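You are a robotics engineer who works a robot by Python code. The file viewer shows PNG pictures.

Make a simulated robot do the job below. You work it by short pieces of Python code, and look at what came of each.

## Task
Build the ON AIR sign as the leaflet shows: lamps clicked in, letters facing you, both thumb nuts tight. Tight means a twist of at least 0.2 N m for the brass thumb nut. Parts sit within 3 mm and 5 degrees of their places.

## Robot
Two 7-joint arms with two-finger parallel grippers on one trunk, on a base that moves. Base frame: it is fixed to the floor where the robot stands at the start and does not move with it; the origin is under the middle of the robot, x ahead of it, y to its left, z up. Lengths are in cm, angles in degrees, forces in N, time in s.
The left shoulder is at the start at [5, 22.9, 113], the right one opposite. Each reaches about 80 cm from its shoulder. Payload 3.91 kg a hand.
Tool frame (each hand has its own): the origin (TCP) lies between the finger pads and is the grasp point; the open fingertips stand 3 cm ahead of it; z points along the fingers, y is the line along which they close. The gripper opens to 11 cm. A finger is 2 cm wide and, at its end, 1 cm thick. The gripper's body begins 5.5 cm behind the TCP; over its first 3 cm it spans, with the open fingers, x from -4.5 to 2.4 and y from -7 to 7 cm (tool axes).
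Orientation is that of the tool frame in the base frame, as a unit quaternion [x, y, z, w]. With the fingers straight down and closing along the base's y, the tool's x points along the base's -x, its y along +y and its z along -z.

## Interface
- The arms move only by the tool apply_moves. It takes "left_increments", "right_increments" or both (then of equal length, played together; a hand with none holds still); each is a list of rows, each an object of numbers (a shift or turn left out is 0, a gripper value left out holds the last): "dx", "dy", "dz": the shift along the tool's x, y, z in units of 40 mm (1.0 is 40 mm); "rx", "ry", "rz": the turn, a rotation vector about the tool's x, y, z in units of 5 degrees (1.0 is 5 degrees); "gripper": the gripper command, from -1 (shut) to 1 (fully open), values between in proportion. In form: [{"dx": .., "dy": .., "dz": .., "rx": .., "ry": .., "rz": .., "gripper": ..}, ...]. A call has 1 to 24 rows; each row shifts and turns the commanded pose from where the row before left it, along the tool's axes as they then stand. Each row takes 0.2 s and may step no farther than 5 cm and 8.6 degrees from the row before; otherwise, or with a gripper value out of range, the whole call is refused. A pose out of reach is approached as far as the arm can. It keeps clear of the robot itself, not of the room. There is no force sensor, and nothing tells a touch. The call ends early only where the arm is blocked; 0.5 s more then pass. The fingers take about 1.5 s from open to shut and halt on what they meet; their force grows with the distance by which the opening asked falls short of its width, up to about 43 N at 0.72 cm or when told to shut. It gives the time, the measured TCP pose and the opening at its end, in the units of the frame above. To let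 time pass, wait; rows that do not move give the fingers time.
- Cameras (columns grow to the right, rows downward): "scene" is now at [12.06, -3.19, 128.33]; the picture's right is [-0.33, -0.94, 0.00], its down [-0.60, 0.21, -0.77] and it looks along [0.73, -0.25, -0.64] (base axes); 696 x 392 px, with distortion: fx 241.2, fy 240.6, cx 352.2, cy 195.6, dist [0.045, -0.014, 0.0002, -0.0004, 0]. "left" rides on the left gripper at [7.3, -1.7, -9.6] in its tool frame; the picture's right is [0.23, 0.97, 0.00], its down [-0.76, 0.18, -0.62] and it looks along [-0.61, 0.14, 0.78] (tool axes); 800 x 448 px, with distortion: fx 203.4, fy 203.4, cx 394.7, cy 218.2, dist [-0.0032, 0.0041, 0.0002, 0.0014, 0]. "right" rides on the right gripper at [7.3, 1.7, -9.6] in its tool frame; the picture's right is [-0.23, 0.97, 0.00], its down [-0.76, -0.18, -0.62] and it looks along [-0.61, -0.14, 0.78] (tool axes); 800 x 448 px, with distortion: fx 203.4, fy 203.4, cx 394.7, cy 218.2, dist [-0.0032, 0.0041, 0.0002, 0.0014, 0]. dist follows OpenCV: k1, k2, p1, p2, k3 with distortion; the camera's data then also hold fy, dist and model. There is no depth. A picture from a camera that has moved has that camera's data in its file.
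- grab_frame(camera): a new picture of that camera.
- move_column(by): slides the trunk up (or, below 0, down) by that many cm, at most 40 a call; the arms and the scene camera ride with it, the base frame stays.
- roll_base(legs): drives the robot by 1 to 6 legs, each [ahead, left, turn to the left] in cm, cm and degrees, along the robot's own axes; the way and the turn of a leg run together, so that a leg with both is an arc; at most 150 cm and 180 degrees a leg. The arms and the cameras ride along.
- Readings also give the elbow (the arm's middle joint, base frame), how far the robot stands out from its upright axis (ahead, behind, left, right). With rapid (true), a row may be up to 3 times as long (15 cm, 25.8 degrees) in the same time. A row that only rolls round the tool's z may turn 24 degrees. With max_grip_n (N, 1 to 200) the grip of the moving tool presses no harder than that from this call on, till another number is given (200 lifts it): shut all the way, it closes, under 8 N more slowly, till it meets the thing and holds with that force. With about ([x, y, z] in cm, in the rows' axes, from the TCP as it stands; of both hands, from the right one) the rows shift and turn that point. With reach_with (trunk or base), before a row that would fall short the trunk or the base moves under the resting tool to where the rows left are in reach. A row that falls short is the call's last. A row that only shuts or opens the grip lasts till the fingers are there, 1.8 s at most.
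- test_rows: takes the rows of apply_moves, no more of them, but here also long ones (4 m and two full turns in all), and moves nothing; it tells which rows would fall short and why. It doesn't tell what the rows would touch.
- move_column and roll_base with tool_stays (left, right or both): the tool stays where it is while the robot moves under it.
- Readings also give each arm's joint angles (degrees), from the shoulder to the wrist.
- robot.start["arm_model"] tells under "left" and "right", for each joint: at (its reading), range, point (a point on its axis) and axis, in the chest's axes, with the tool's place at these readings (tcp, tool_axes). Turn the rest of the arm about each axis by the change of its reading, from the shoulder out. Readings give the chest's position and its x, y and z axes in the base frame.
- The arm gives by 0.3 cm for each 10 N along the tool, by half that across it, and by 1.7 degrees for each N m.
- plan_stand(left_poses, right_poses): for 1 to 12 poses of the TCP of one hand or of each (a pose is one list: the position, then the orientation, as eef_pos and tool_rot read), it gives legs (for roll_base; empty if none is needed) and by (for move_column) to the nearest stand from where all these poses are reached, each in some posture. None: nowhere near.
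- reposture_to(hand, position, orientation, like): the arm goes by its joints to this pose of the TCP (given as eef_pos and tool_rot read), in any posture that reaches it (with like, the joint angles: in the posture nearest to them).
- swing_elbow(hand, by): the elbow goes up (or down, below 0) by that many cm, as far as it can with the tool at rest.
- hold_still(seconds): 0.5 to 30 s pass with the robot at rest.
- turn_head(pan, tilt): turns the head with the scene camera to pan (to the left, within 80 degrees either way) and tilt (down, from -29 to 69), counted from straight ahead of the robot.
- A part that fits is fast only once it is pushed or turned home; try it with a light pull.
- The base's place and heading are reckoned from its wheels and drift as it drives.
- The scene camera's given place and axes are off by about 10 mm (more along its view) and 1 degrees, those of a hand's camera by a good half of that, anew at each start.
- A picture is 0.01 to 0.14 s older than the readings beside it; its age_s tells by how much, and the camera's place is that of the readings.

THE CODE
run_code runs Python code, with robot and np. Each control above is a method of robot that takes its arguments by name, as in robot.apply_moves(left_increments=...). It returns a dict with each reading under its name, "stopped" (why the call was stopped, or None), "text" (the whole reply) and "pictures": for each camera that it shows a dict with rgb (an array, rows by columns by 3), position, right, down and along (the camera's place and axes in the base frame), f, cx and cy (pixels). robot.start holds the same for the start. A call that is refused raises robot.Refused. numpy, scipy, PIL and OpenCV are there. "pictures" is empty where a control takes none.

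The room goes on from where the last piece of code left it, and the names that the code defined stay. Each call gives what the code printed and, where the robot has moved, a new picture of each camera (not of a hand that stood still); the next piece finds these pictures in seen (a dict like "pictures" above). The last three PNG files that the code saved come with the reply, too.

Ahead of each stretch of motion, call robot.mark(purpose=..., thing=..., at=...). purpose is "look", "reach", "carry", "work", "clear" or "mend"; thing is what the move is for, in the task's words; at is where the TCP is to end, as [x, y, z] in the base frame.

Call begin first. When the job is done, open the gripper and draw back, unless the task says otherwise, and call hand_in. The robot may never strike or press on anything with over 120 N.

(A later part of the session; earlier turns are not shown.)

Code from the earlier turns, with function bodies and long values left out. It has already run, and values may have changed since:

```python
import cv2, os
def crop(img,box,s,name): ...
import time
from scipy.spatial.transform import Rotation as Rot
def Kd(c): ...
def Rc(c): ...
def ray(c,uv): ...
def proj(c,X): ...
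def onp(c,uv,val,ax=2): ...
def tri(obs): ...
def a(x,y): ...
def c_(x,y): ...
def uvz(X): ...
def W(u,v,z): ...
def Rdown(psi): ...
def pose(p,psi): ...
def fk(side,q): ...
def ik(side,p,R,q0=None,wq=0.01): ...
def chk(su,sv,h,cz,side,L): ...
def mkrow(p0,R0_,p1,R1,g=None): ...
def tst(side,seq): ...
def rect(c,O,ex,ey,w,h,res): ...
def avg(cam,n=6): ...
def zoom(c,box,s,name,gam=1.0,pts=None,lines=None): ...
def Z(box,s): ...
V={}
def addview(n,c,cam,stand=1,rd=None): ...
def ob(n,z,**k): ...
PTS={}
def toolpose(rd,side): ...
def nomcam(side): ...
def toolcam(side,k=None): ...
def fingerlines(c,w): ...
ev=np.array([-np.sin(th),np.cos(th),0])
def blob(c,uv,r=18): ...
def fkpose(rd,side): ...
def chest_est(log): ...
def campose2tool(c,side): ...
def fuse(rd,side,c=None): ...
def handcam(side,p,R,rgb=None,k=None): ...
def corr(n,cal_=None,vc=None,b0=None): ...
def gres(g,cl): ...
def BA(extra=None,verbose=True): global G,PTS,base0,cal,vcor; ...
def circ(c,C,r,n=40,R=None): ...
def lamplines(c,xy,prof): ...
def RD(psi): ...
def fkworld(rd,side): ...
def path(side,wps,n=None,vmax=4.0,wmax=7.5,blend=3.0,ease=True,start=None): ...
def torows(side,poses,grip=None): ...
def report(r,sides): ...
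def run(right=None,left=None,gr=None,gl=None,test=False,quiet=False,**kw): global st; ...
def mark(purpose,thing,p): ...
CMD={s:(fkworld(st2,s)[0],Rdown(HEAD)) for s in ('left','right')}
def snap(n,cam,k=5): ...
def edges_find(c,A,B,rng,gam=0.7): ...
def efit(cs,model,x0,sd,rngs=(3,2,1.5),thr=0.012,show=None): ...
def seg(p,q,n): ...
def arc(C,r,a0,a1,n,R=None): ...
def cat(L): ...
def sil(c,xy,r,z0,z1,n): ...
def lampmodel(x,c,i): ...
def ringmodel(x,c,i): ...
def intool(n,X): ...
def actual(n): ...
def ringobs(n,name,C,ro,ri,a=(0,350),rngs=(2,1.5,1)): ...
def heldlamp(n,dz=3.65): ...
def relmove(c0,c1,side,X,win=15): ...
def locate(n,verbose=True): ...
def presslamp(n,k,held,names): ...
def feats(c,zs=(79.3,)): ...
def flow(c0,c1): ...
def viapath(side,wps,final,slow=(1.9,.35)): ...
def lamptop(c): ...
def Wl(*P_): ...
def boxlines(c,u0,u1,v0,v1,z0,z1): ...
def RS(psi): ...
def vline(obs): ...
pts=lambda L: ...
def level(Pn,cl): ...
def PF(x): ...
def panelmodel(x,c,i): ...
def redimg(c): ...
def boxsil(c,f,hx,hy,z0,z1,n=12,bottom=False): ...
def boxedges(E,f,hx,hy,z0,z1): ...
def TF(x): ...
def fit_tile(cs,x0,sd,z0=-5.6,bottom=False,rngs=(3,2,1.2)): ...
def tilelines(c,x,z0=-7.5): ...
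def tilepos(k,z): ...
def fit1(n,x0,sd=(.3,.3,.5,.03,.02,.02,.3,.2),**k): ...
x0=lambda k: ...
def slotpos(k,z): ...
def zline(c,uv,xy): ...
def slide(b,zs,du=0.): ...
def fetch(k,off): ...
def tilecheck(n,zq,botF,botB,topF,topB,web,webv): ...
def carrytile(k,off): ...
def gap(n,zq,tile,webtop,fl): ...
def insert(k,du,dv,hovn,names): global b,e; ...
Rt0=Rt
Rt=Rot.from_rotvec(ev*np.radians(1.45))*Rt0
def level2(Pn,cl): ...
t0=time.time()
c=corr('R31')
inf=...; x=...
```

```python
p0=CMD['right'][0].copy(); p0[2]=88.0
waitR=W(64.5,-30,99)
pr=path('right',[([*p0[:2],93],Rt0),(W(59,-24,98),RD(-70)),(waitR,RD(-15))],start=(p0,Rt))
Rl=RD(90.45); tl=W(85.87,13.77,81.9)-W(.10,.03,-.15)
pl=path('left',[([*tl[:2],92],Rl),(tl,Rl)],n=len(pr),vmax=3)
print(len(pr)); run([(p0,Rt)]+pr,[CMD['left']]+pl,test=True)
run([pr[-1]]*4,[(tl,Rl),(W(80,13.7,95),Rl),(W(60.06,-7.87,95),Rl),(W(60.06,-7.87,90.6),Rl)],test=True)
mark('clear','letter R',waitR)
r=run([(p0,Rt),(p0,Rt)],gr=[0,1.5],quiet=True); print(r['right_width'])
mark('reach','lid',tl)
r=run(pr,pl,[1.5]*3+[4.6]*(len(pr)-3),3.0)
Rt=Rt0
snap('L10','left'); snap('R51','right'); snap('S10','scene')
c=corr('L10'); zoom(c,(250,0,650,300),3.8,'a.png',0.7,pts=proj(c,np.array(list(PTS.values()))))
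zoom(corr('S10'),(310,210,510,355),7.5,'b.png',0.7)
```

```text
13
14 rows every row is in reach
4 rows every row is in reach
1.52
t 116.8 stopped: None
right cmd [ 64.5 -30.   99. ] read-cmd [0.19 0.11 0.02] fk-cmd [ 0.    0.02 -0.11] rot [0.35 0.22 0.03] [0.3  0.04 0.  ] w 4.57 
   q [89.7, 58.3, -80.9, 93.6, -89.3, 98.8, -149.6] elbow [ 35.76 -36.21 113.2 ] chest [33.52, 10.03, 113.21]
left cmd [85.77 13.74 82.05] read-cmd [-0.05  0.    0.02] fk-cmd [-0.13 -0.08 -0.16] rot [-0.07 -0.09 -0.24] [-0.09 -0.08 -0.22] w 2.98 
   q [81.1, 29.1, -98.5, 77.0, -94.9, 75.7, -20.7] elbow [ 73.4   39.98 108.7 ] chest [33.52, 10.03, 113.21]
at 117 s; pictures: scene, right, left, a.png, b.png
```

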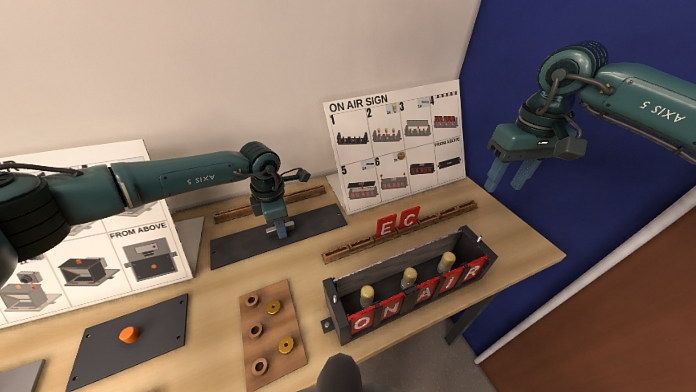

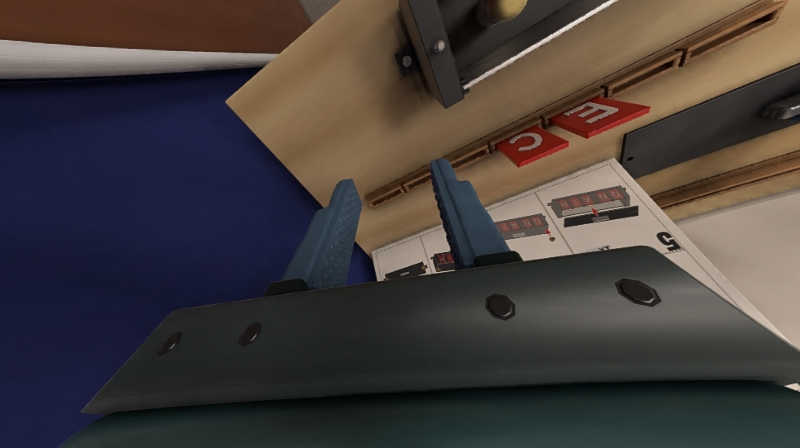

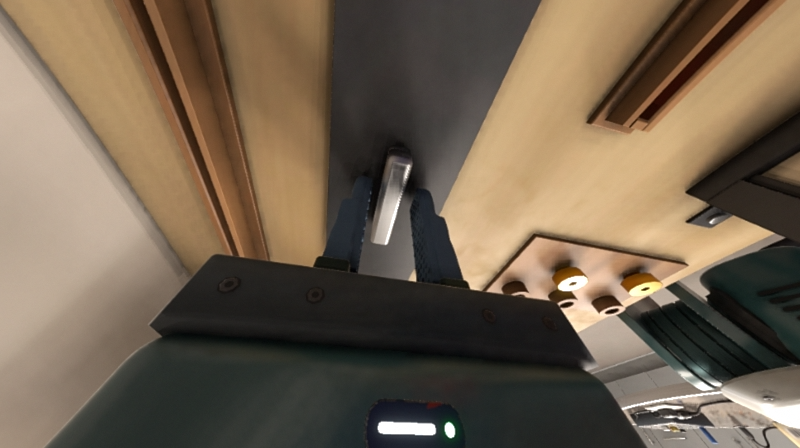

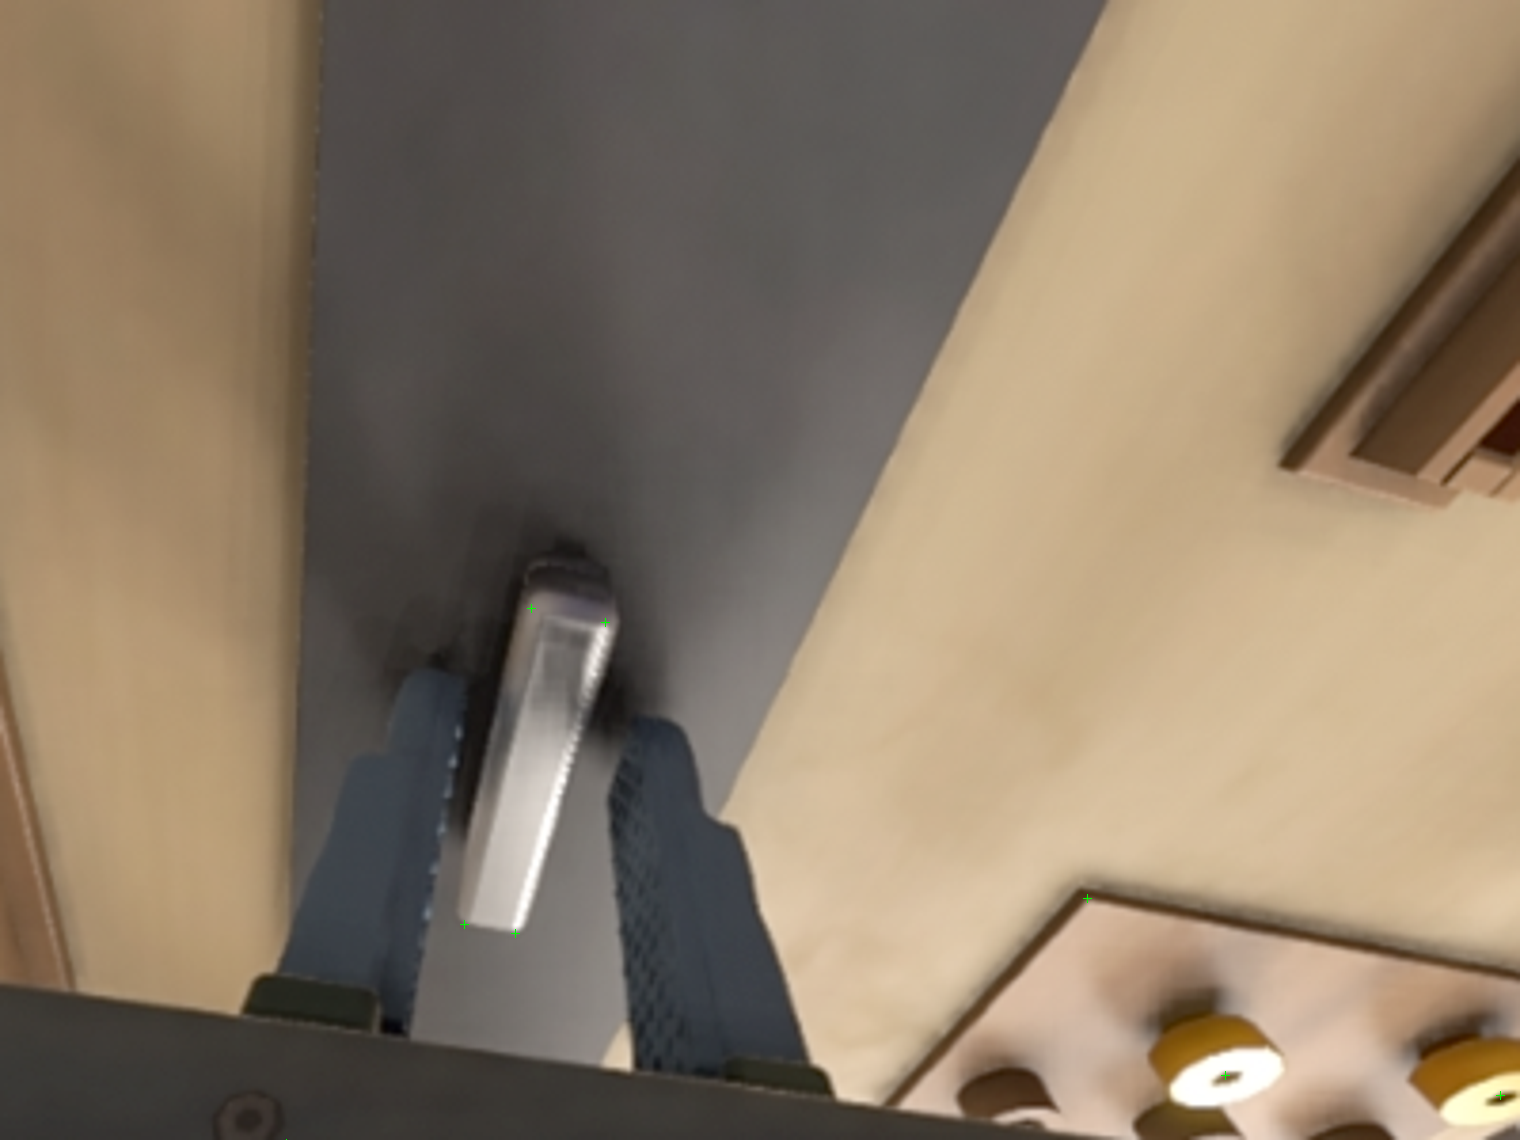

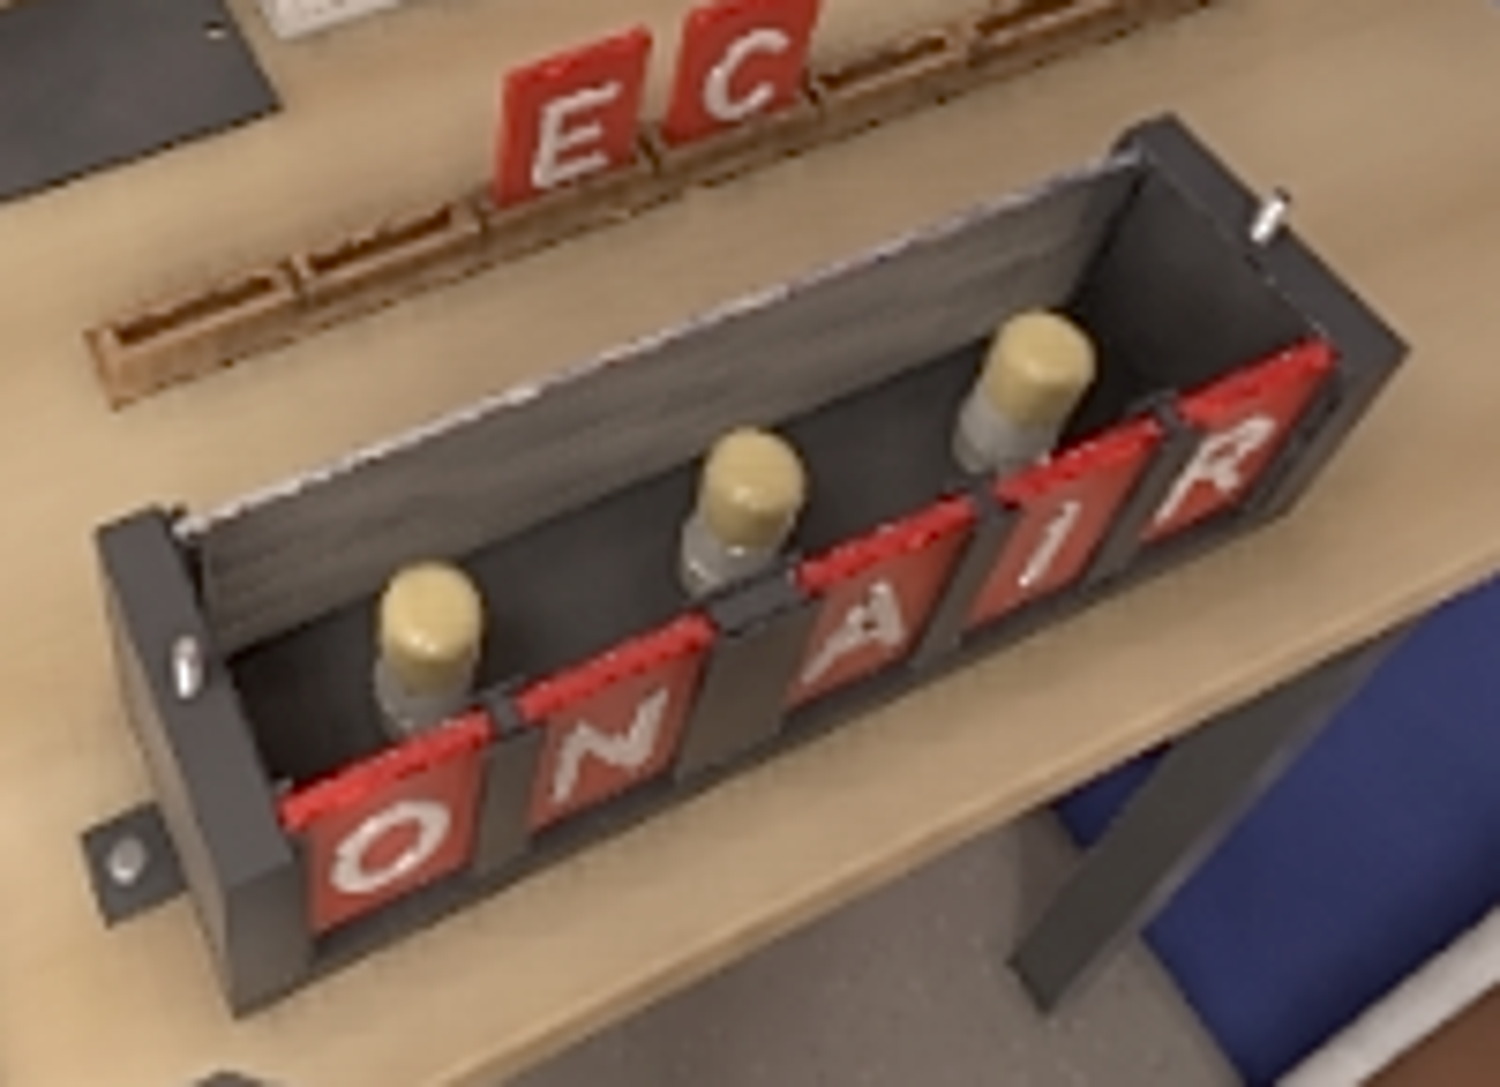

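```python
def lidtool(n,z0,fixz=True):
    tc=toolcam('left'); tc['rgb']=V[n]['c']['rgb']
    def m(x,c,i):
        Q=Rot.from_euler('zx',[x[1],x[4]],degrees=True); f=lambda a_,b_:Q.apply([a_,b_,0])+[0,x[0],x[2]]
        return cat([seg(f(8.2,-x[3]),f(-5,-x[3]),40),seg(f(8.2,x[3]),f(-1.2,x[3]),34)])
    x,inf=efit([tc],m,[0,0,z0,4.35,0],[.3,1,.01 if fixz else .3,.1 if fixz else .01,.1],rngs=(4,2,1.2)); return np.round(x,3).tolist(),inf['n'],inf['mad']
zq=Z((250,0),3.8)
ob('L10',zq,nutF=(1228,1078),nutN=(1501,1099),matBR=(1085,896)); V['L10']['obs']['screwL']=np.array([714.5,219.]); locate('L10')
p,R=actual('L10'); print(uvz(p),uvz((R*RD(90).inv()).as_rotvec(degrees=True)))
lz=p[2]-78.43; print(lz,lidtool('L10',lz),lidtool('L10',lz,False))
tc=toolcam('left')
print([onp(tc,zq(*q),lz-2.23) for q in((537,612),(612,626),(521,931),(465,921))])
print('map lid centre in tool',intool('L10',W(85.85,13.76,78.43)))
zoom(corr('L10'),(355,135,430,255),10,'a.png',0.6)
```

```text
L10 corr [ 0.04 -0.06  0.02] [-0.11 -0.04  0.04] res {'nutF': [-1.0, 0.0], 'nutN': [-0.7, -0.3], 'matBR': [0.4, 1.4], 'screwL': [0.6, -0.5]}
[85.73 13.66 82.02] [-0.13 -0.13  0.27]
3.5852505802425014 ([-0.212, -0.146, 3.585, 4.396, 0.0], 73, 0.11) ([-0.226, -0.139, 3.452, 4.35, 0.0], 71, 0.12)
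[array([ 3.13, -0.76,  1.36]), array([3.18, 0.35, 1.36]), array([-3.39,  0.4 ,  1.36]), array([-3.36, -0.73,  1.36])]
map lid centre in tool [-0.11 -0.11  3.59]
at 117 s; pictures: a.png
```

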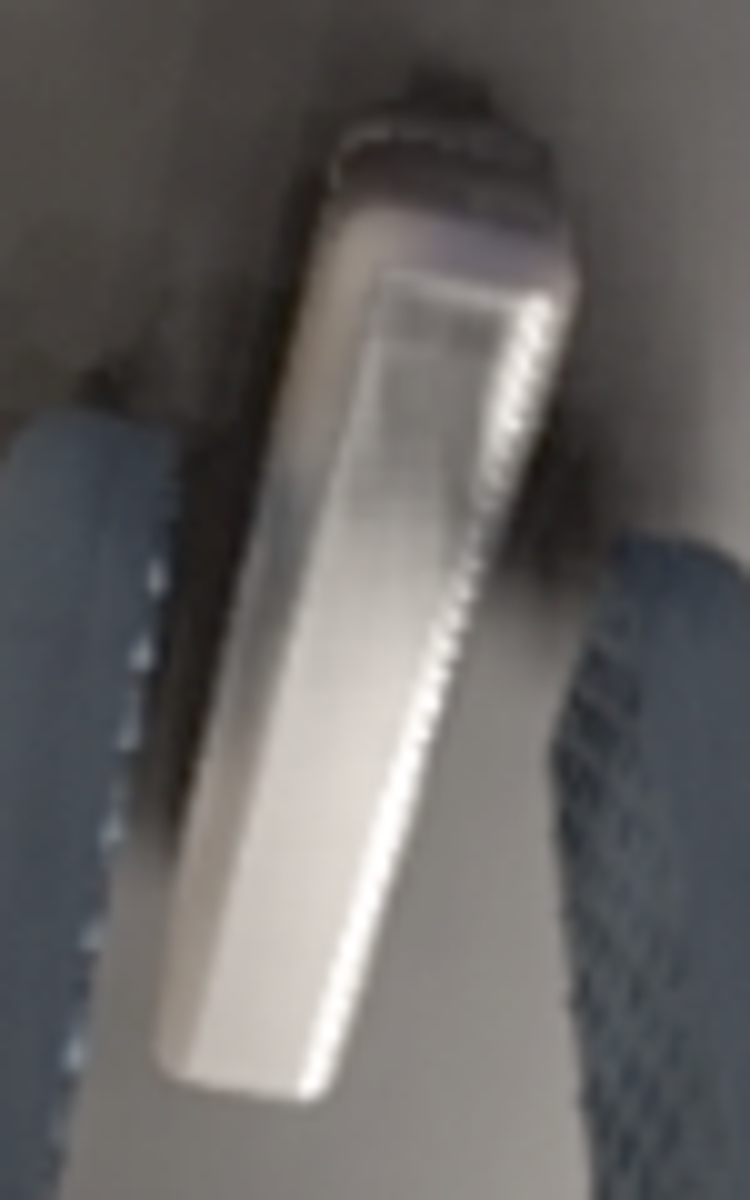

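```python
t2=tl+Rl.apply([-.08,-.18,0]); t2[2]=81.95
mark('reach','lid',t2)
r=run(left=[(t2,RD(90.55)),(t2,RD(90.55))],gl=[2.4,0])
snap('L11','left'); snap('S11','scene'); snap('R52','right')
V['L11']['obs']={}
lz=V['L11']['tp'][0][2]-78.43; print(lz,lidtool('L11',lz),lidtool('L11',lz,False),uvz(V['L11']['tp'][0]),uvz((V['L11']['tp'][1]*RD(90).inv()).as_rotvec(degrees=True)))
zoom(corr('L11'),(355,135,430,255),10,'a.png',0.6)
```

```text
t 117.5 stopped: None
left cmd [85.95 13.82 81.95] read-cmd [-0.15 -0.02 -0.03] fk-cmd [-0.11 -0.12 -0.25] rot [-0.07 -0.09 -0.34] [-0.02 -0.06 -0.34] w 1.34 
   q [80.9, 28.9, -98.5, 76.3, -94.9, 75.6, -21.2] elbow [ 73.57  39.95 108.46] chest [33.51, 10.03, 113.21]
3.474494214257078 ([-0.009, -0.148, 3.474, 4.405, -0.0], 71, 0.12) ([-0.03, -0.119, 3.319, 4.35, -0.0], 72, 0.11) [85.82 13.83 81.9 ] [-0.04 -0.03  0.24]
at 118 s; pictures: scene, left, a.png
```

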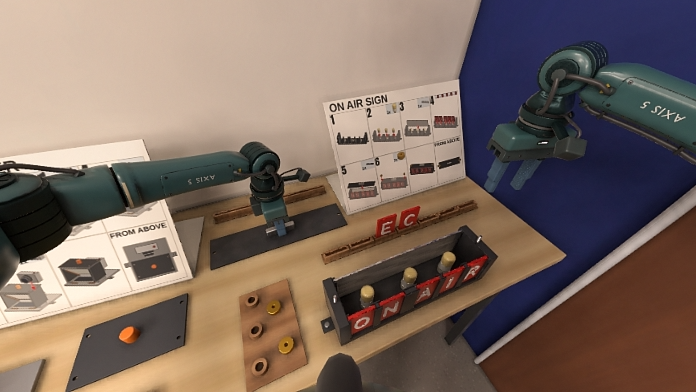

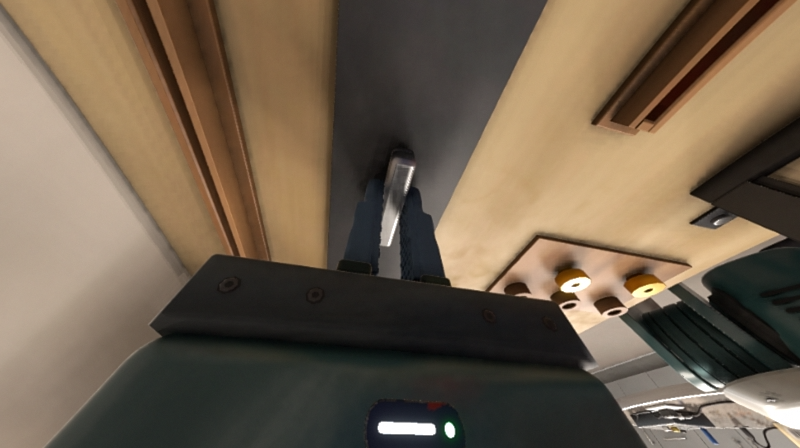

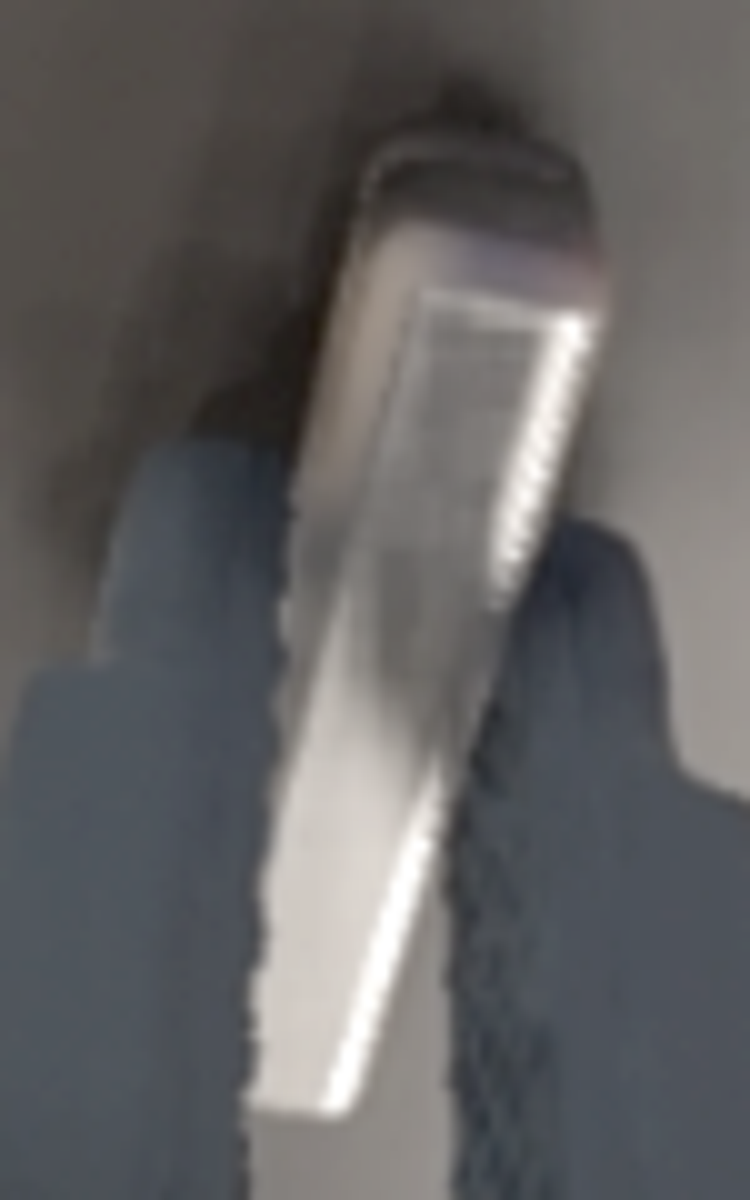

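```python
p0=CMD['left'][0]; Rl=RD(90.1)
hov=W(60.06,-7.85,93.3)
mark('carry','lid',W(60.06,-7.86,90.8))
pl=viapath('left',[([*p0[:2],86],RD(90.55)),(W(79,13.5,95),RD(90.5)),(W(72,9,96),RD(90.3)),(W(61.5,-6,96),Rl)],(hov,Rl),slow=(1.7,.5))
print(np.array([uvz(p) for p,_ in pl])); run(left=pl,test=True)
r=run(left=pl)
snap('L12','left',6); snap('S12','scene',10); snap('R53','right',6)
zoom(corr('R53'),(390,0,510,120),10,'a.png',0.55,pts=proj(corr('R53'),np.array(list(PTS.values()))))
zoom(corr('S12'),(305,205,515,355),7.3,'b.png',0.6,pts=proj(corr('S12'),np.array([PTS[k] for k in('studL','studR')])))
```

```text
[[85.85 13.82 83.59]
 [85.73 13.81 85.6 ]
 [83.85 13.72 88.71]
 [81.61 13.62 91.61]
 [79.16 13.24 94.28]
 [76.12 11.65 95.41]
 [73.11  9.6  95.82]
 [70.58  6.96 96.  ]
 [68.47  3.96 96.  ]
 [66.37  0.95 96.  ]
 [64.26 -2.05 96.  ]
 [62.16 -5.05 96.  ]
 [60.06 -7.85 95.  ]
 [60.06 -7.85 93.8 ]
 [60.06 -7.85 93.3 ]]
15 rows every row is in reach
t 120.8 stopped: None
left cmd [60.06 -7.85 93.3 ] read-cmd [ 0.01  0.2  -0.23] fk-cmd [-0.12  0.09 -0.05] rot [-0.07 -0.09  0.11] [-0.03 -0.03  0.06] w 1.33 
   q [92.9, -7.9, -94.3, 84.3, -86.7, 85.6, 22.1] elbow [ 69.22  20.65 114.37] chest [33.48, 9.94, 112.94]
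at 121 s; pictures: scene, left, a.png, b.png
```

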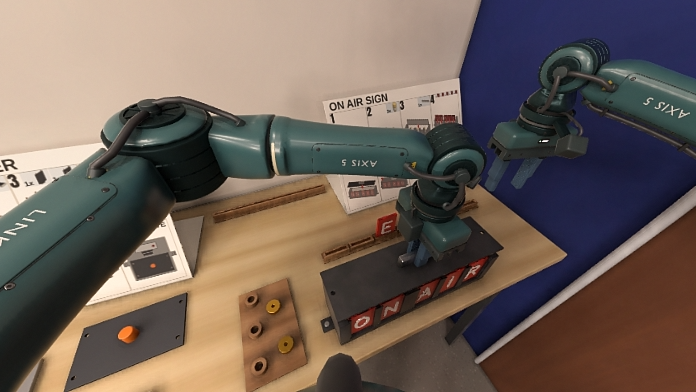

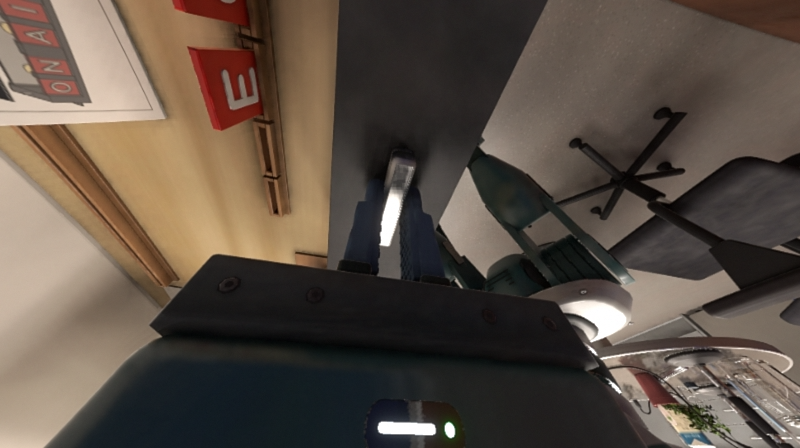

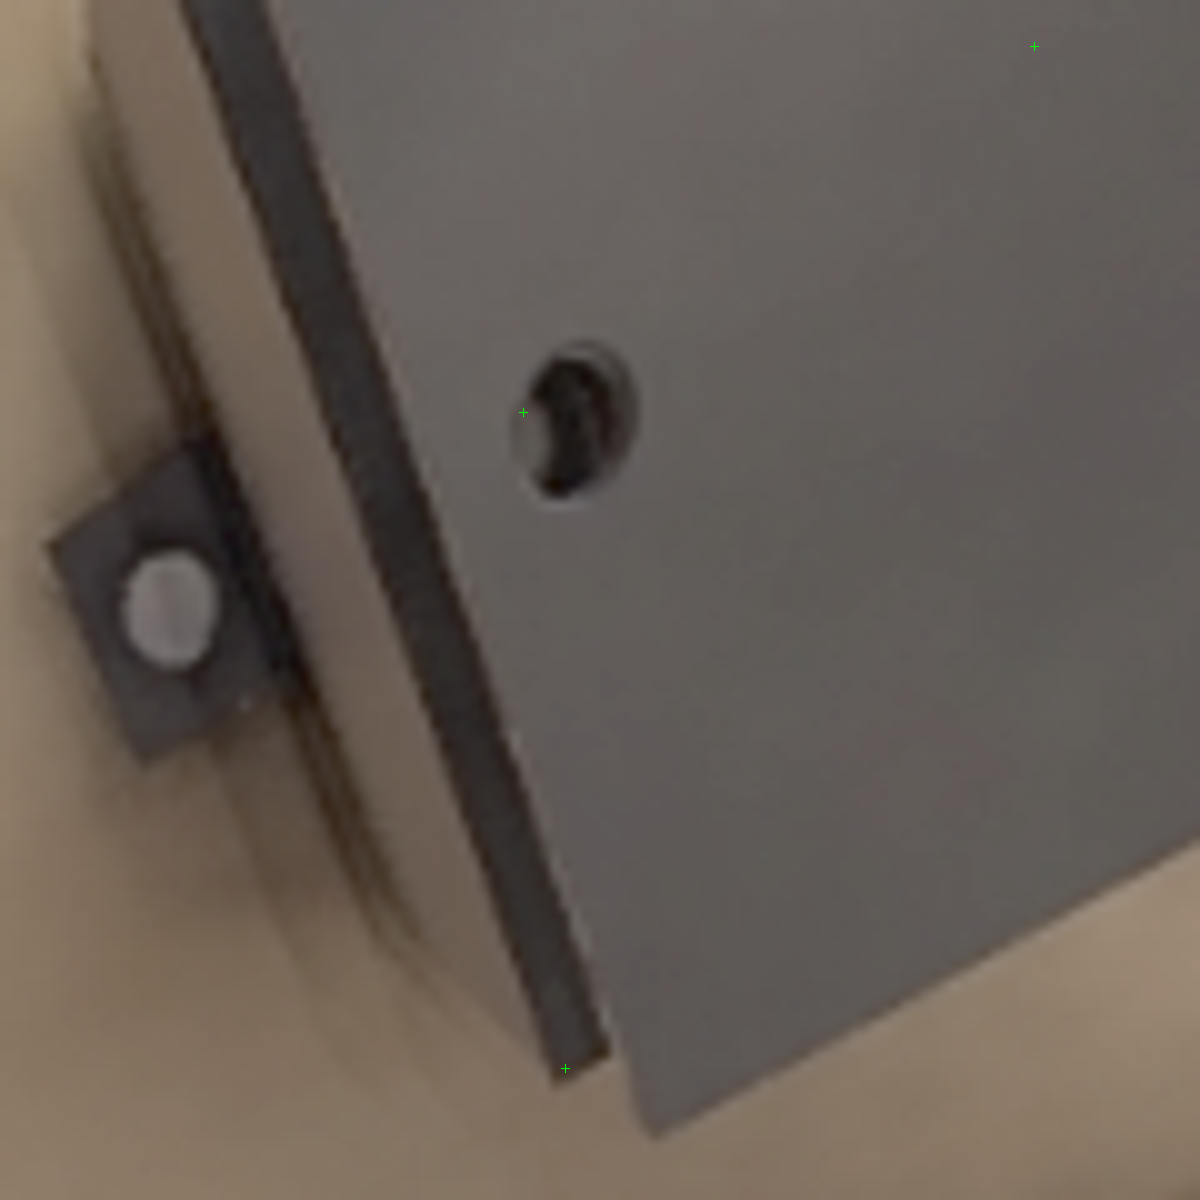

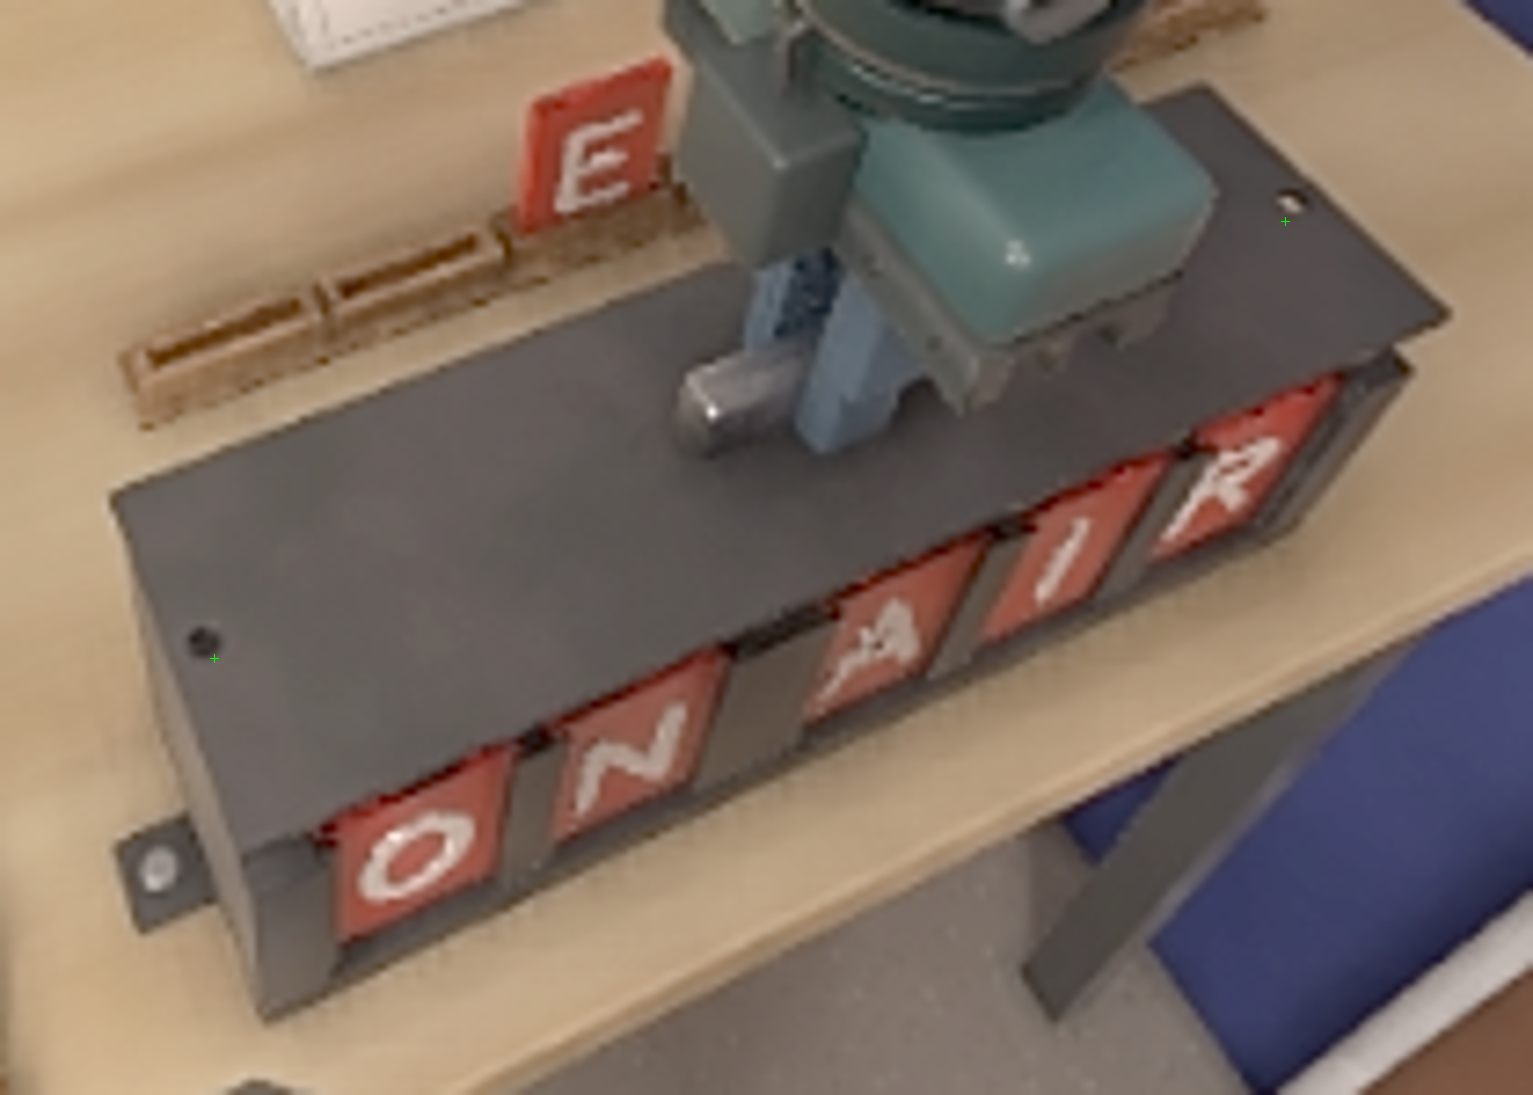

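```python
def track(n0,n1,keys,win=11):
    g0,g1=[cv2.cvtColor(V[n]['c']['rgb'],cv2.COLOR_RGB2GRAY) for n in(n0,n1)]
    for k in keys:
        p=V[n0]['obs'][k]; r_=win//2+1
        t=cv2.getRectSubPix(g0.astype(np.float32),(2*r_+1,2*r_+1),tuple(map(float,p)))
        q=proj(corr(n1),PTS[k])[0] if k in PTS else p
        def f(d):
            s=cv2.getRectSubPix(g1.astype(np.float32),(2*r_+1,2*r_+1),(float(q[0]+d[0]),float(q[1]+d[1]))); return ((s-s.mean())/s.std()-(t-t.mean())/t.std()).ravel()
        best=min([np.array([i,j],float) for i in np.arange(-2.5,2.6,.5) for j in np.arange(-2.5,2.6,.5)],key=lambda d:(f(d)**2).sum())
        for step in (.25,.12,.06): best=min([best+np.array([i,j])*step for i in(-1,0,1) for j in(-1,0,1)],key=lambda d:(f(d)**2).sum())
        V[n1]['obs'][k]=q+best
ks=['screwL','nutN','nutF','matBR','matFR','tableC','leafBL','tpBR']
track('S2','S12',ks); locate('S12'); track('S2','S10',ks+['wLOB','wROB','wROF','wLOF']); locate('S10')
zt=V['L12']['tp'][0][2]-3.47; print('tool',uvz(V['L12']['tp'][0]),uvz((V['L12']['tp'][1]*RD(90).inv()).as_rotvec(degrees=True)),'lid top',zt,lidtool('L12',3.474))
c=corr('S12'); zq=Z((305,205),7.3)
xh,inf=efit([c],lambda x,c,i:arc([x[0],x[1],zt],x[2],0,345,24),[*onp(c,zq(204,641),zt)[:2],.376],[.2,.2,.02],rngs=(1.5,1,1)); print('hole L',uvz(np.r_[xh[:2],zt]),inf['mad'],'stud',uvz(PTS['studL']))
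for q in ((110,497),(241,851),(1205,84),(1452,315)): print(uvz(onp(c,zq(*q),zt)))
zoom(corr('R51'),(390,0,510,120),10,'a.png',0.55,pts=proj(corr('R51'),np.array(list(PTS.values()))))
c=corr('S10'); zoom(c,(315,270,365,350),14,'b.png',0.6,lines=[circ(c,PTS['studL'],.3),circ(c,PTS['studL']-[0,0,1.63],.3)])
c=corr('S12'); zoom(c,(315,265,365,345),14,'c.png',0.6,lines=[circ(c,[*PTS['studL'][:2],zt],.376)])
```

```text
S12 corr [0.05 0.01 0.05] [-0.03 -0.04  0.06] res {'screwL': [0.1, 0.7], 'nutN': [0.2, -0.3], 'nutF': [0.4, 0.1], 'matBR': [-2.1, -1.6], 'matFR': [-0.0, -0.3], 'tableC': [0.2, -0.2], 'leafBL': [-0.1, 0.9], 'tpBR': [-0.2, 0.2]}
S10 corr [0.01 0.01 0.01] [ 0.   -0.07  0.02] res {'screwL': [0.2, 0.3], 'nutN': [0.3, -0.6], 'nutF': [0.5, -0.3], 'matBR': [-1.1, -1.0], 'matFR': [-0.0, -0.4], 'tableC': [0.2, -0.6], 'leafBL': [-0.1, 0.3], 'tpBR': [-0.5, 0.1], 'wLOB': [-0.0, 0.4], 'wROB': [-0.2, 0.5], 'wROF': [0.0, 0.2], 'wLOF': [0.0, 0.5]}
tool [60.02 -7.68 93.13] [-0.06 -0.06  0.22] lid top 89.66114710546003 ([-0.009, -0.064, 3.474, 4.393, -0.0], 71, 0.12)
hole L [60.04  8.22 89.66] 0.09 stud [59.99  7.99 88.58]
[64.27  9.11 89.66]
[55.66  8.96 89.66]
[ 64.57 -24.44  89.66]
[ 55.88 -24.49  89.66]
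at 121 s; pictures: a.png, b.png, c.png
```

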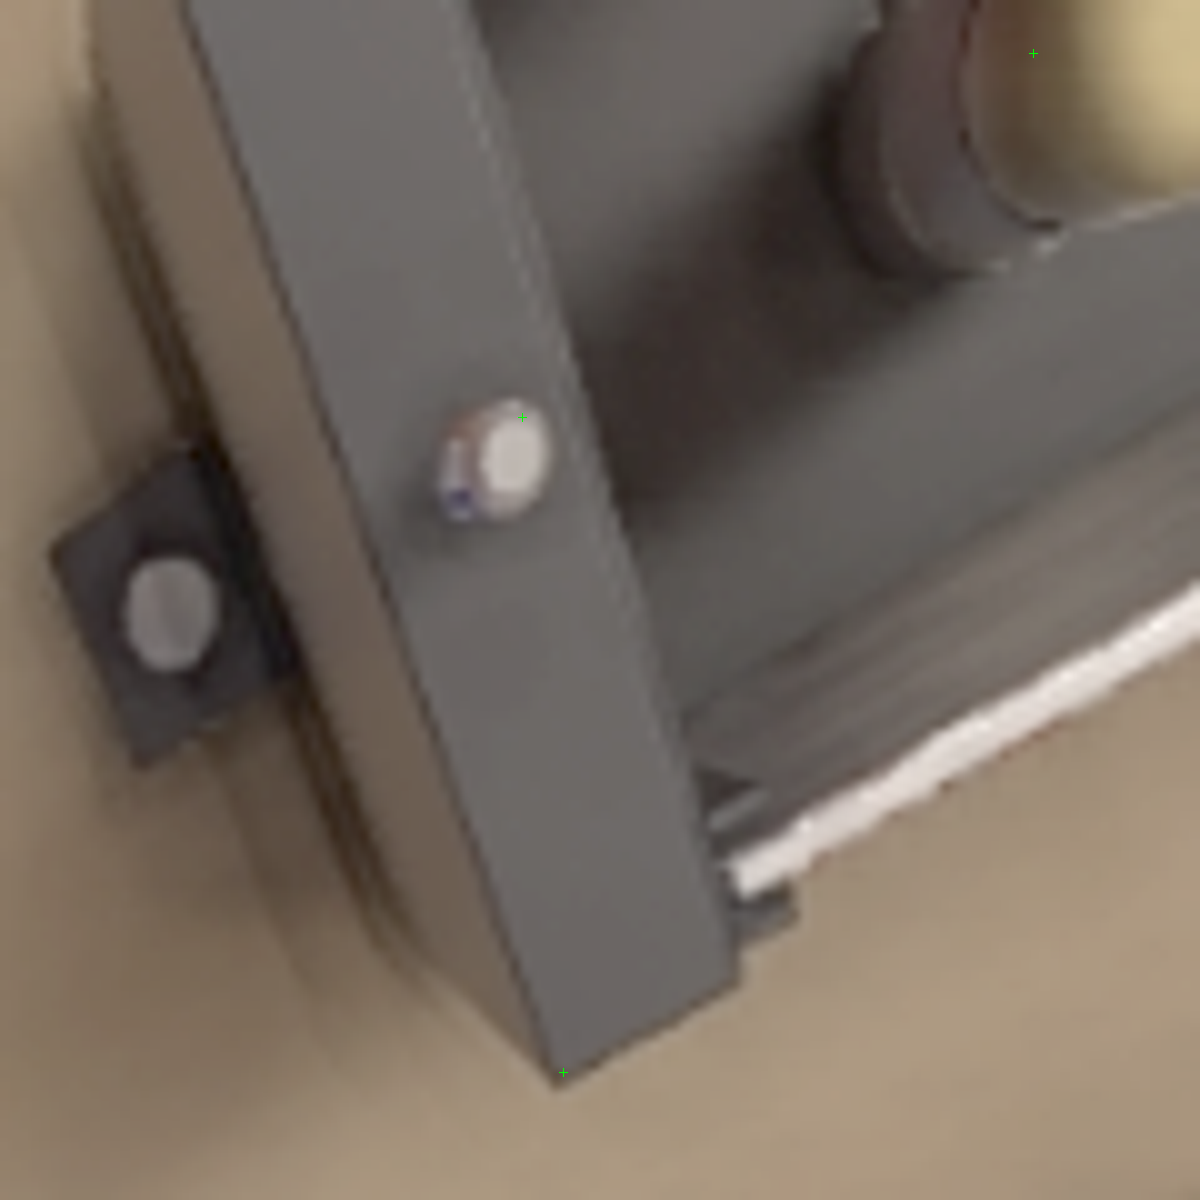

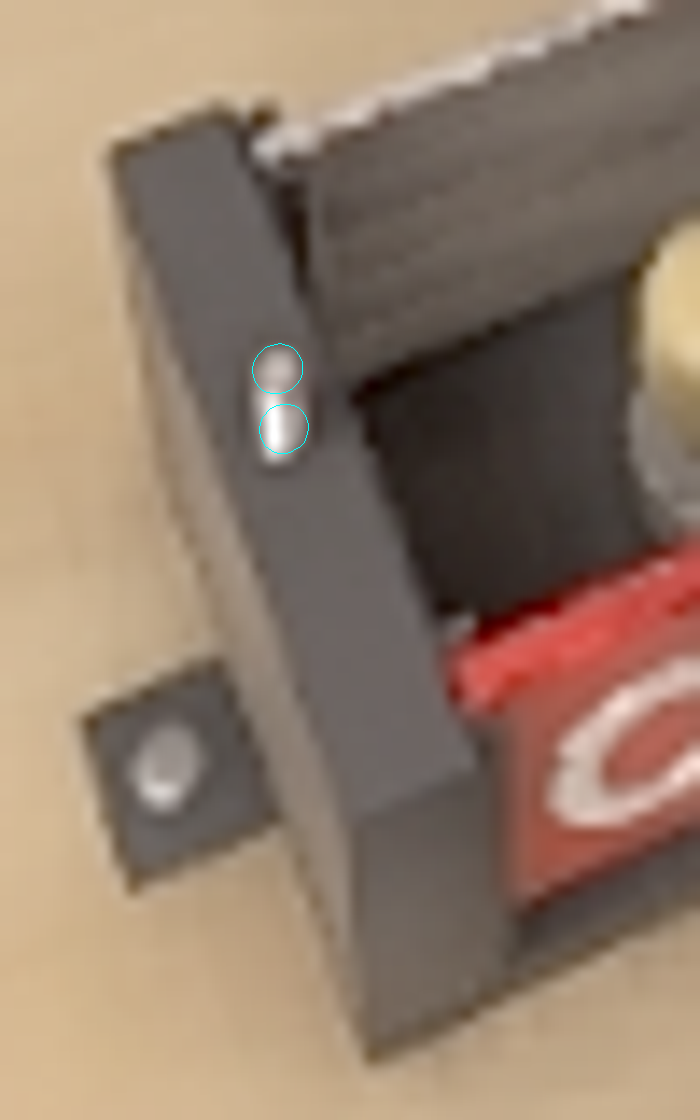

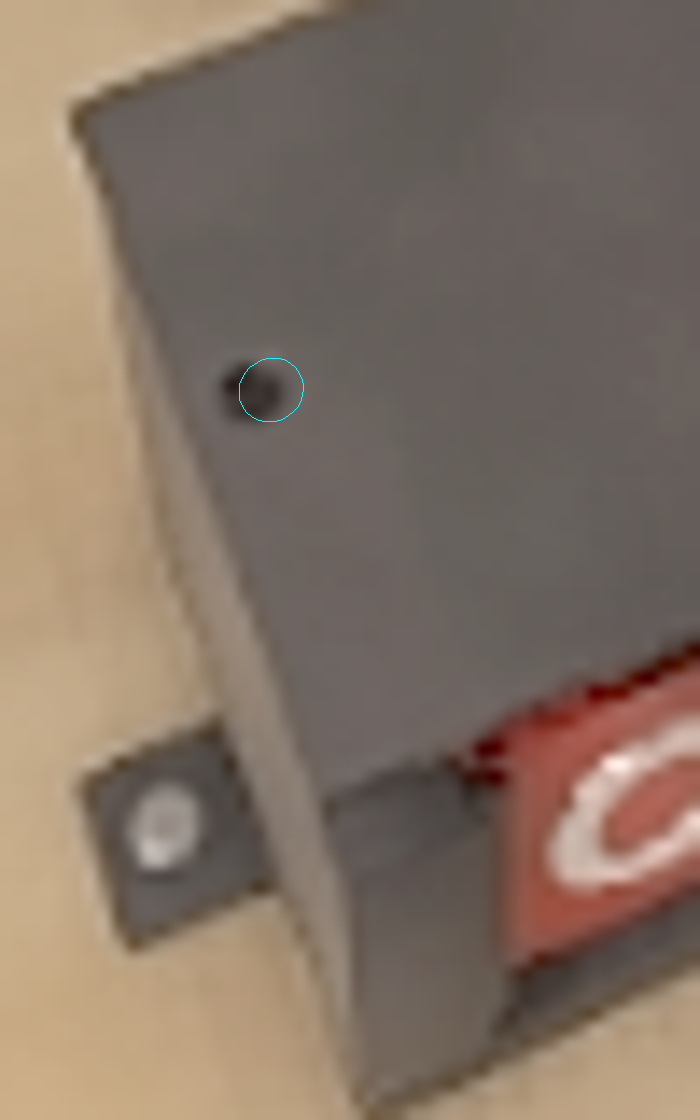

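```python
zq=Z((390,0),10)
c=corr('R51'); c2=dict(c); c2['rgb']=V['R53']['c']['rgb']
xs,inf=efit([c],lambda x,c,i:arc([x[0],x[1],88.62],x[2],0,345,24),[*onp(c,zq(514,455),88.62)[:2],.24],[.2,.2,.05],rngs=(1.5,1,1)); print('stud',uvz(np.r_[xs[:2],0]),xs[2],inf['mad'],'wall corner',uvz(onp(c,zq(557,1090),86.93)))
print('screw',uvz(onp(c,zq(171,613),78.4)),uvz(onp(c2,zq(171,609),78.4)),'corner53',uvz(onp(c2,zq(557,1088),86.93)))
xh,inf=efit([c2],lambda x,c,i:arc([x[0],x[1],zt],x[2],0,345,24),[*onp(c2,zq(577,425),zt)[:2],.376],[.2,.2,.05],rngs=(1.2,1,1),thr=.004); print('hole',uvz(np.r_[xh[:2],0]),xh[2],inf['mad'],'lid corner',uvz(onp(c2,zq(655,1142),zt)))
zoom(c2,(425,22,475,62),24,'a.png',0.5,lines=[circ(c2,[*xh[:2],zt],xh[2]),circ(c2,[*xs[:2],88.62],.25)])
# studs in the other close views
for n,k,q in (('R30','studL',Z((320,60),6)(887,433)),('R17','studL',V['R17']['obs']['studL']),('R6','studR',V['R6']['obs']['studR']),('R50','studR',V['R50']['obs']['studR']),('R12','studR',V['R12']['obs']['studR'])): print(n,k,uvz(onp(corr(n),q,88.6)))
```

```text
stud [ 60.27 -23.81   0.  ] 0.21705955872049465 0.14 wall corner [ 64.65 -24.69  86.93]
screw [ 60.28 -25.92  78.4 ] [ 60.25 -25.91  78.4 ] corner53 [ 64.63 -24.68  86.93]
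hole [ 60.26 -23.57   0.  ] 0.38327831348787994 0.14 lid corner [ 64.64 -24.44  89.66]
R30 studL [59.98  7.99 88.6 ]
R17 studL [60.   8.  88.6]
R6 studR [ 60.16 -23.74  88.6 ]
R50 studR [ 60.13 -23.74  88.6 ]
R12 studR [ 60.14 -23.77  88.6 ]
at 121 s; pictures: a.png
```

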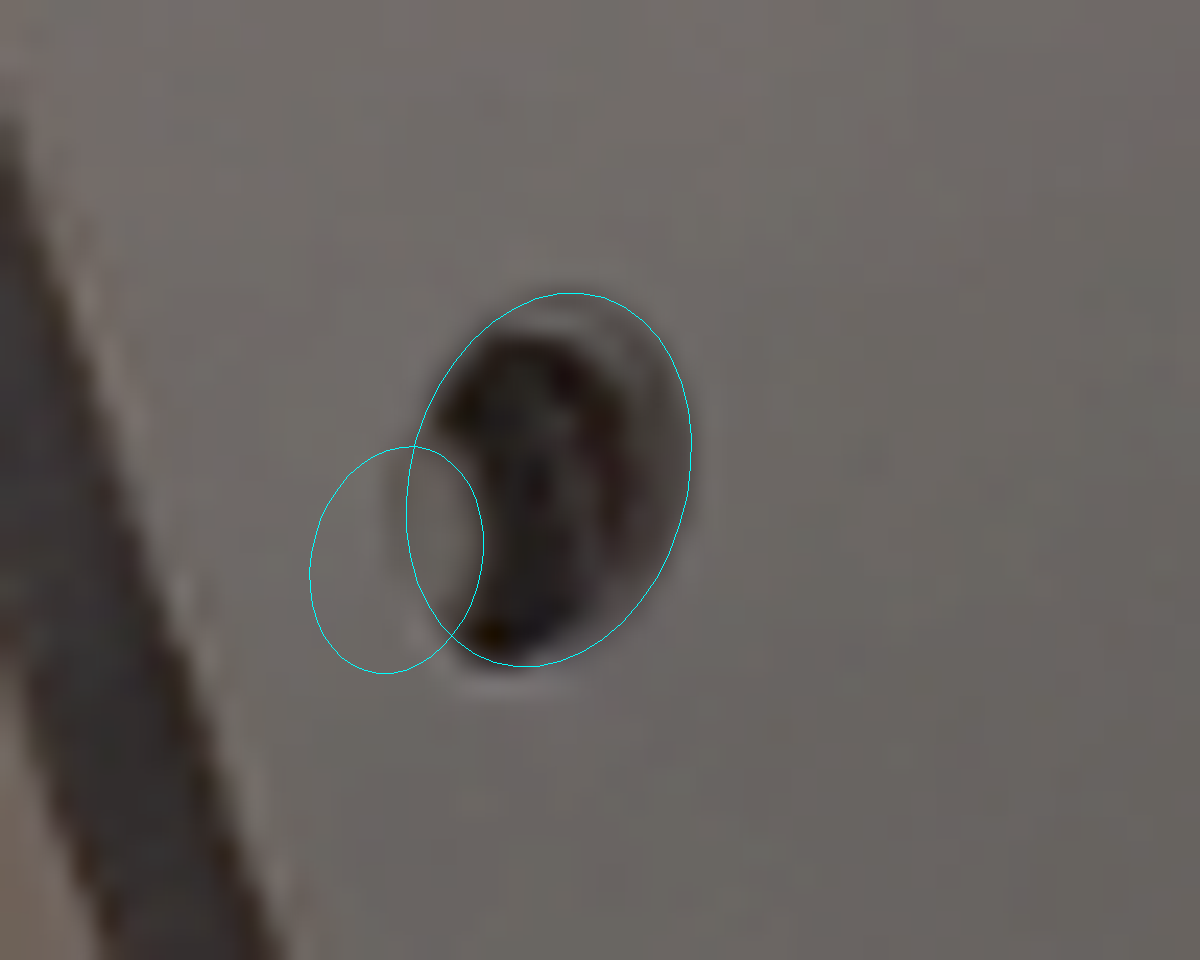

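```python
b=hov+W(-.03,-.23,0)
mark('carry','lid',[*b[:2],90.8])
r=run(left=[(np.r_[b[:2],z],Rl) for z in (93.1,92.85)])
def lidcheck(nl,nr,ns):
    snap(nl,'left',2); snap(nr,'right',5); snap(ns,'scene',8)
    zt=V[nl]['tp'][0][2]-3.47; print('tool',uvz(V[nl]['tp'][0]),uvz((V[nl]['tp'][1]*RD(90).inv()).as_rotvec(degrees=True)),'lid top',zt,lidtool(nl,3.474))
    c2=corr('R51'); c2['rgb']=V[nr]['c']['rgb']; q=W(60.26,-23.8,0)
    xh,inf=efit([c2],lambda x,c,i:arc([x[0],x[1],zt],x[2],0,345,24),[q[0],q[1],.38],[.2,.2,.02],rngs=(2,1.2,1),thr=.004); print('hole R',uvz(np.r_[xh[:2],0]),inf['mad'],'stud 60.245 -23.80')
    zoom(c2,(400,22,475,72),16,'a.png',0.5,lines=[circ(c2,[*xh[:2],zt],xh[2])])
    track('S2',ns,['screwL','nutN','nutF','matFR','tableC','leafBL','tpBR']); locate(ns,False); c=corr(ns)
    xh,inf=efit([c],lambda x,c,i:arc([x[0],x[1],zt],x[2],0,345,24),[*PTS['studL'][:2],.376],[.2,.2,.02],rngs=(1.5,1,1)); print('hole L',uvz(np.r_[xh[:2],zt]),inf['mad'],'stud 59.99 7.99')
    zoom(c,(315,265,365,345),12,'c.png',0.6,lines=[circ(c,[*PTS['studL'][:2],zt],.376)])
lidcheck('L13','R54','S13')
```

```text
t 121.7 stopped: None
left cmd [60.03 -8.08 92.85] read-cmd [ 0.03  0.13 -0.21] fk-cmd [-0.01  0.06 -0.02] rot [-0.07 -0.09  0.11] [ 0.02 -0.06  0.25] w 1.33 
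   q [92.5, -8.4, -94.7, 83.4, -87.0, 85.3, 21.9] elbow [ 69.24  20.44 114.17] chest [33.48, 9.94, 112.94]
tool [60.02 -7.99 92.68] [-0.07 -0.04  0.22] lid top 89.20615699959326 ([-0.009, -0.056, 3.474, 4.393, -0.0], 74, 0.12)
hole R [ 60.26 -23.86   0.  ] 0.18 stud 60.245 -23.80
hole L [59.98  7.91 89.21] 0.08 stud 59.99 7.99
at 122 s; pictures: scene, left, a.png, c.png
```

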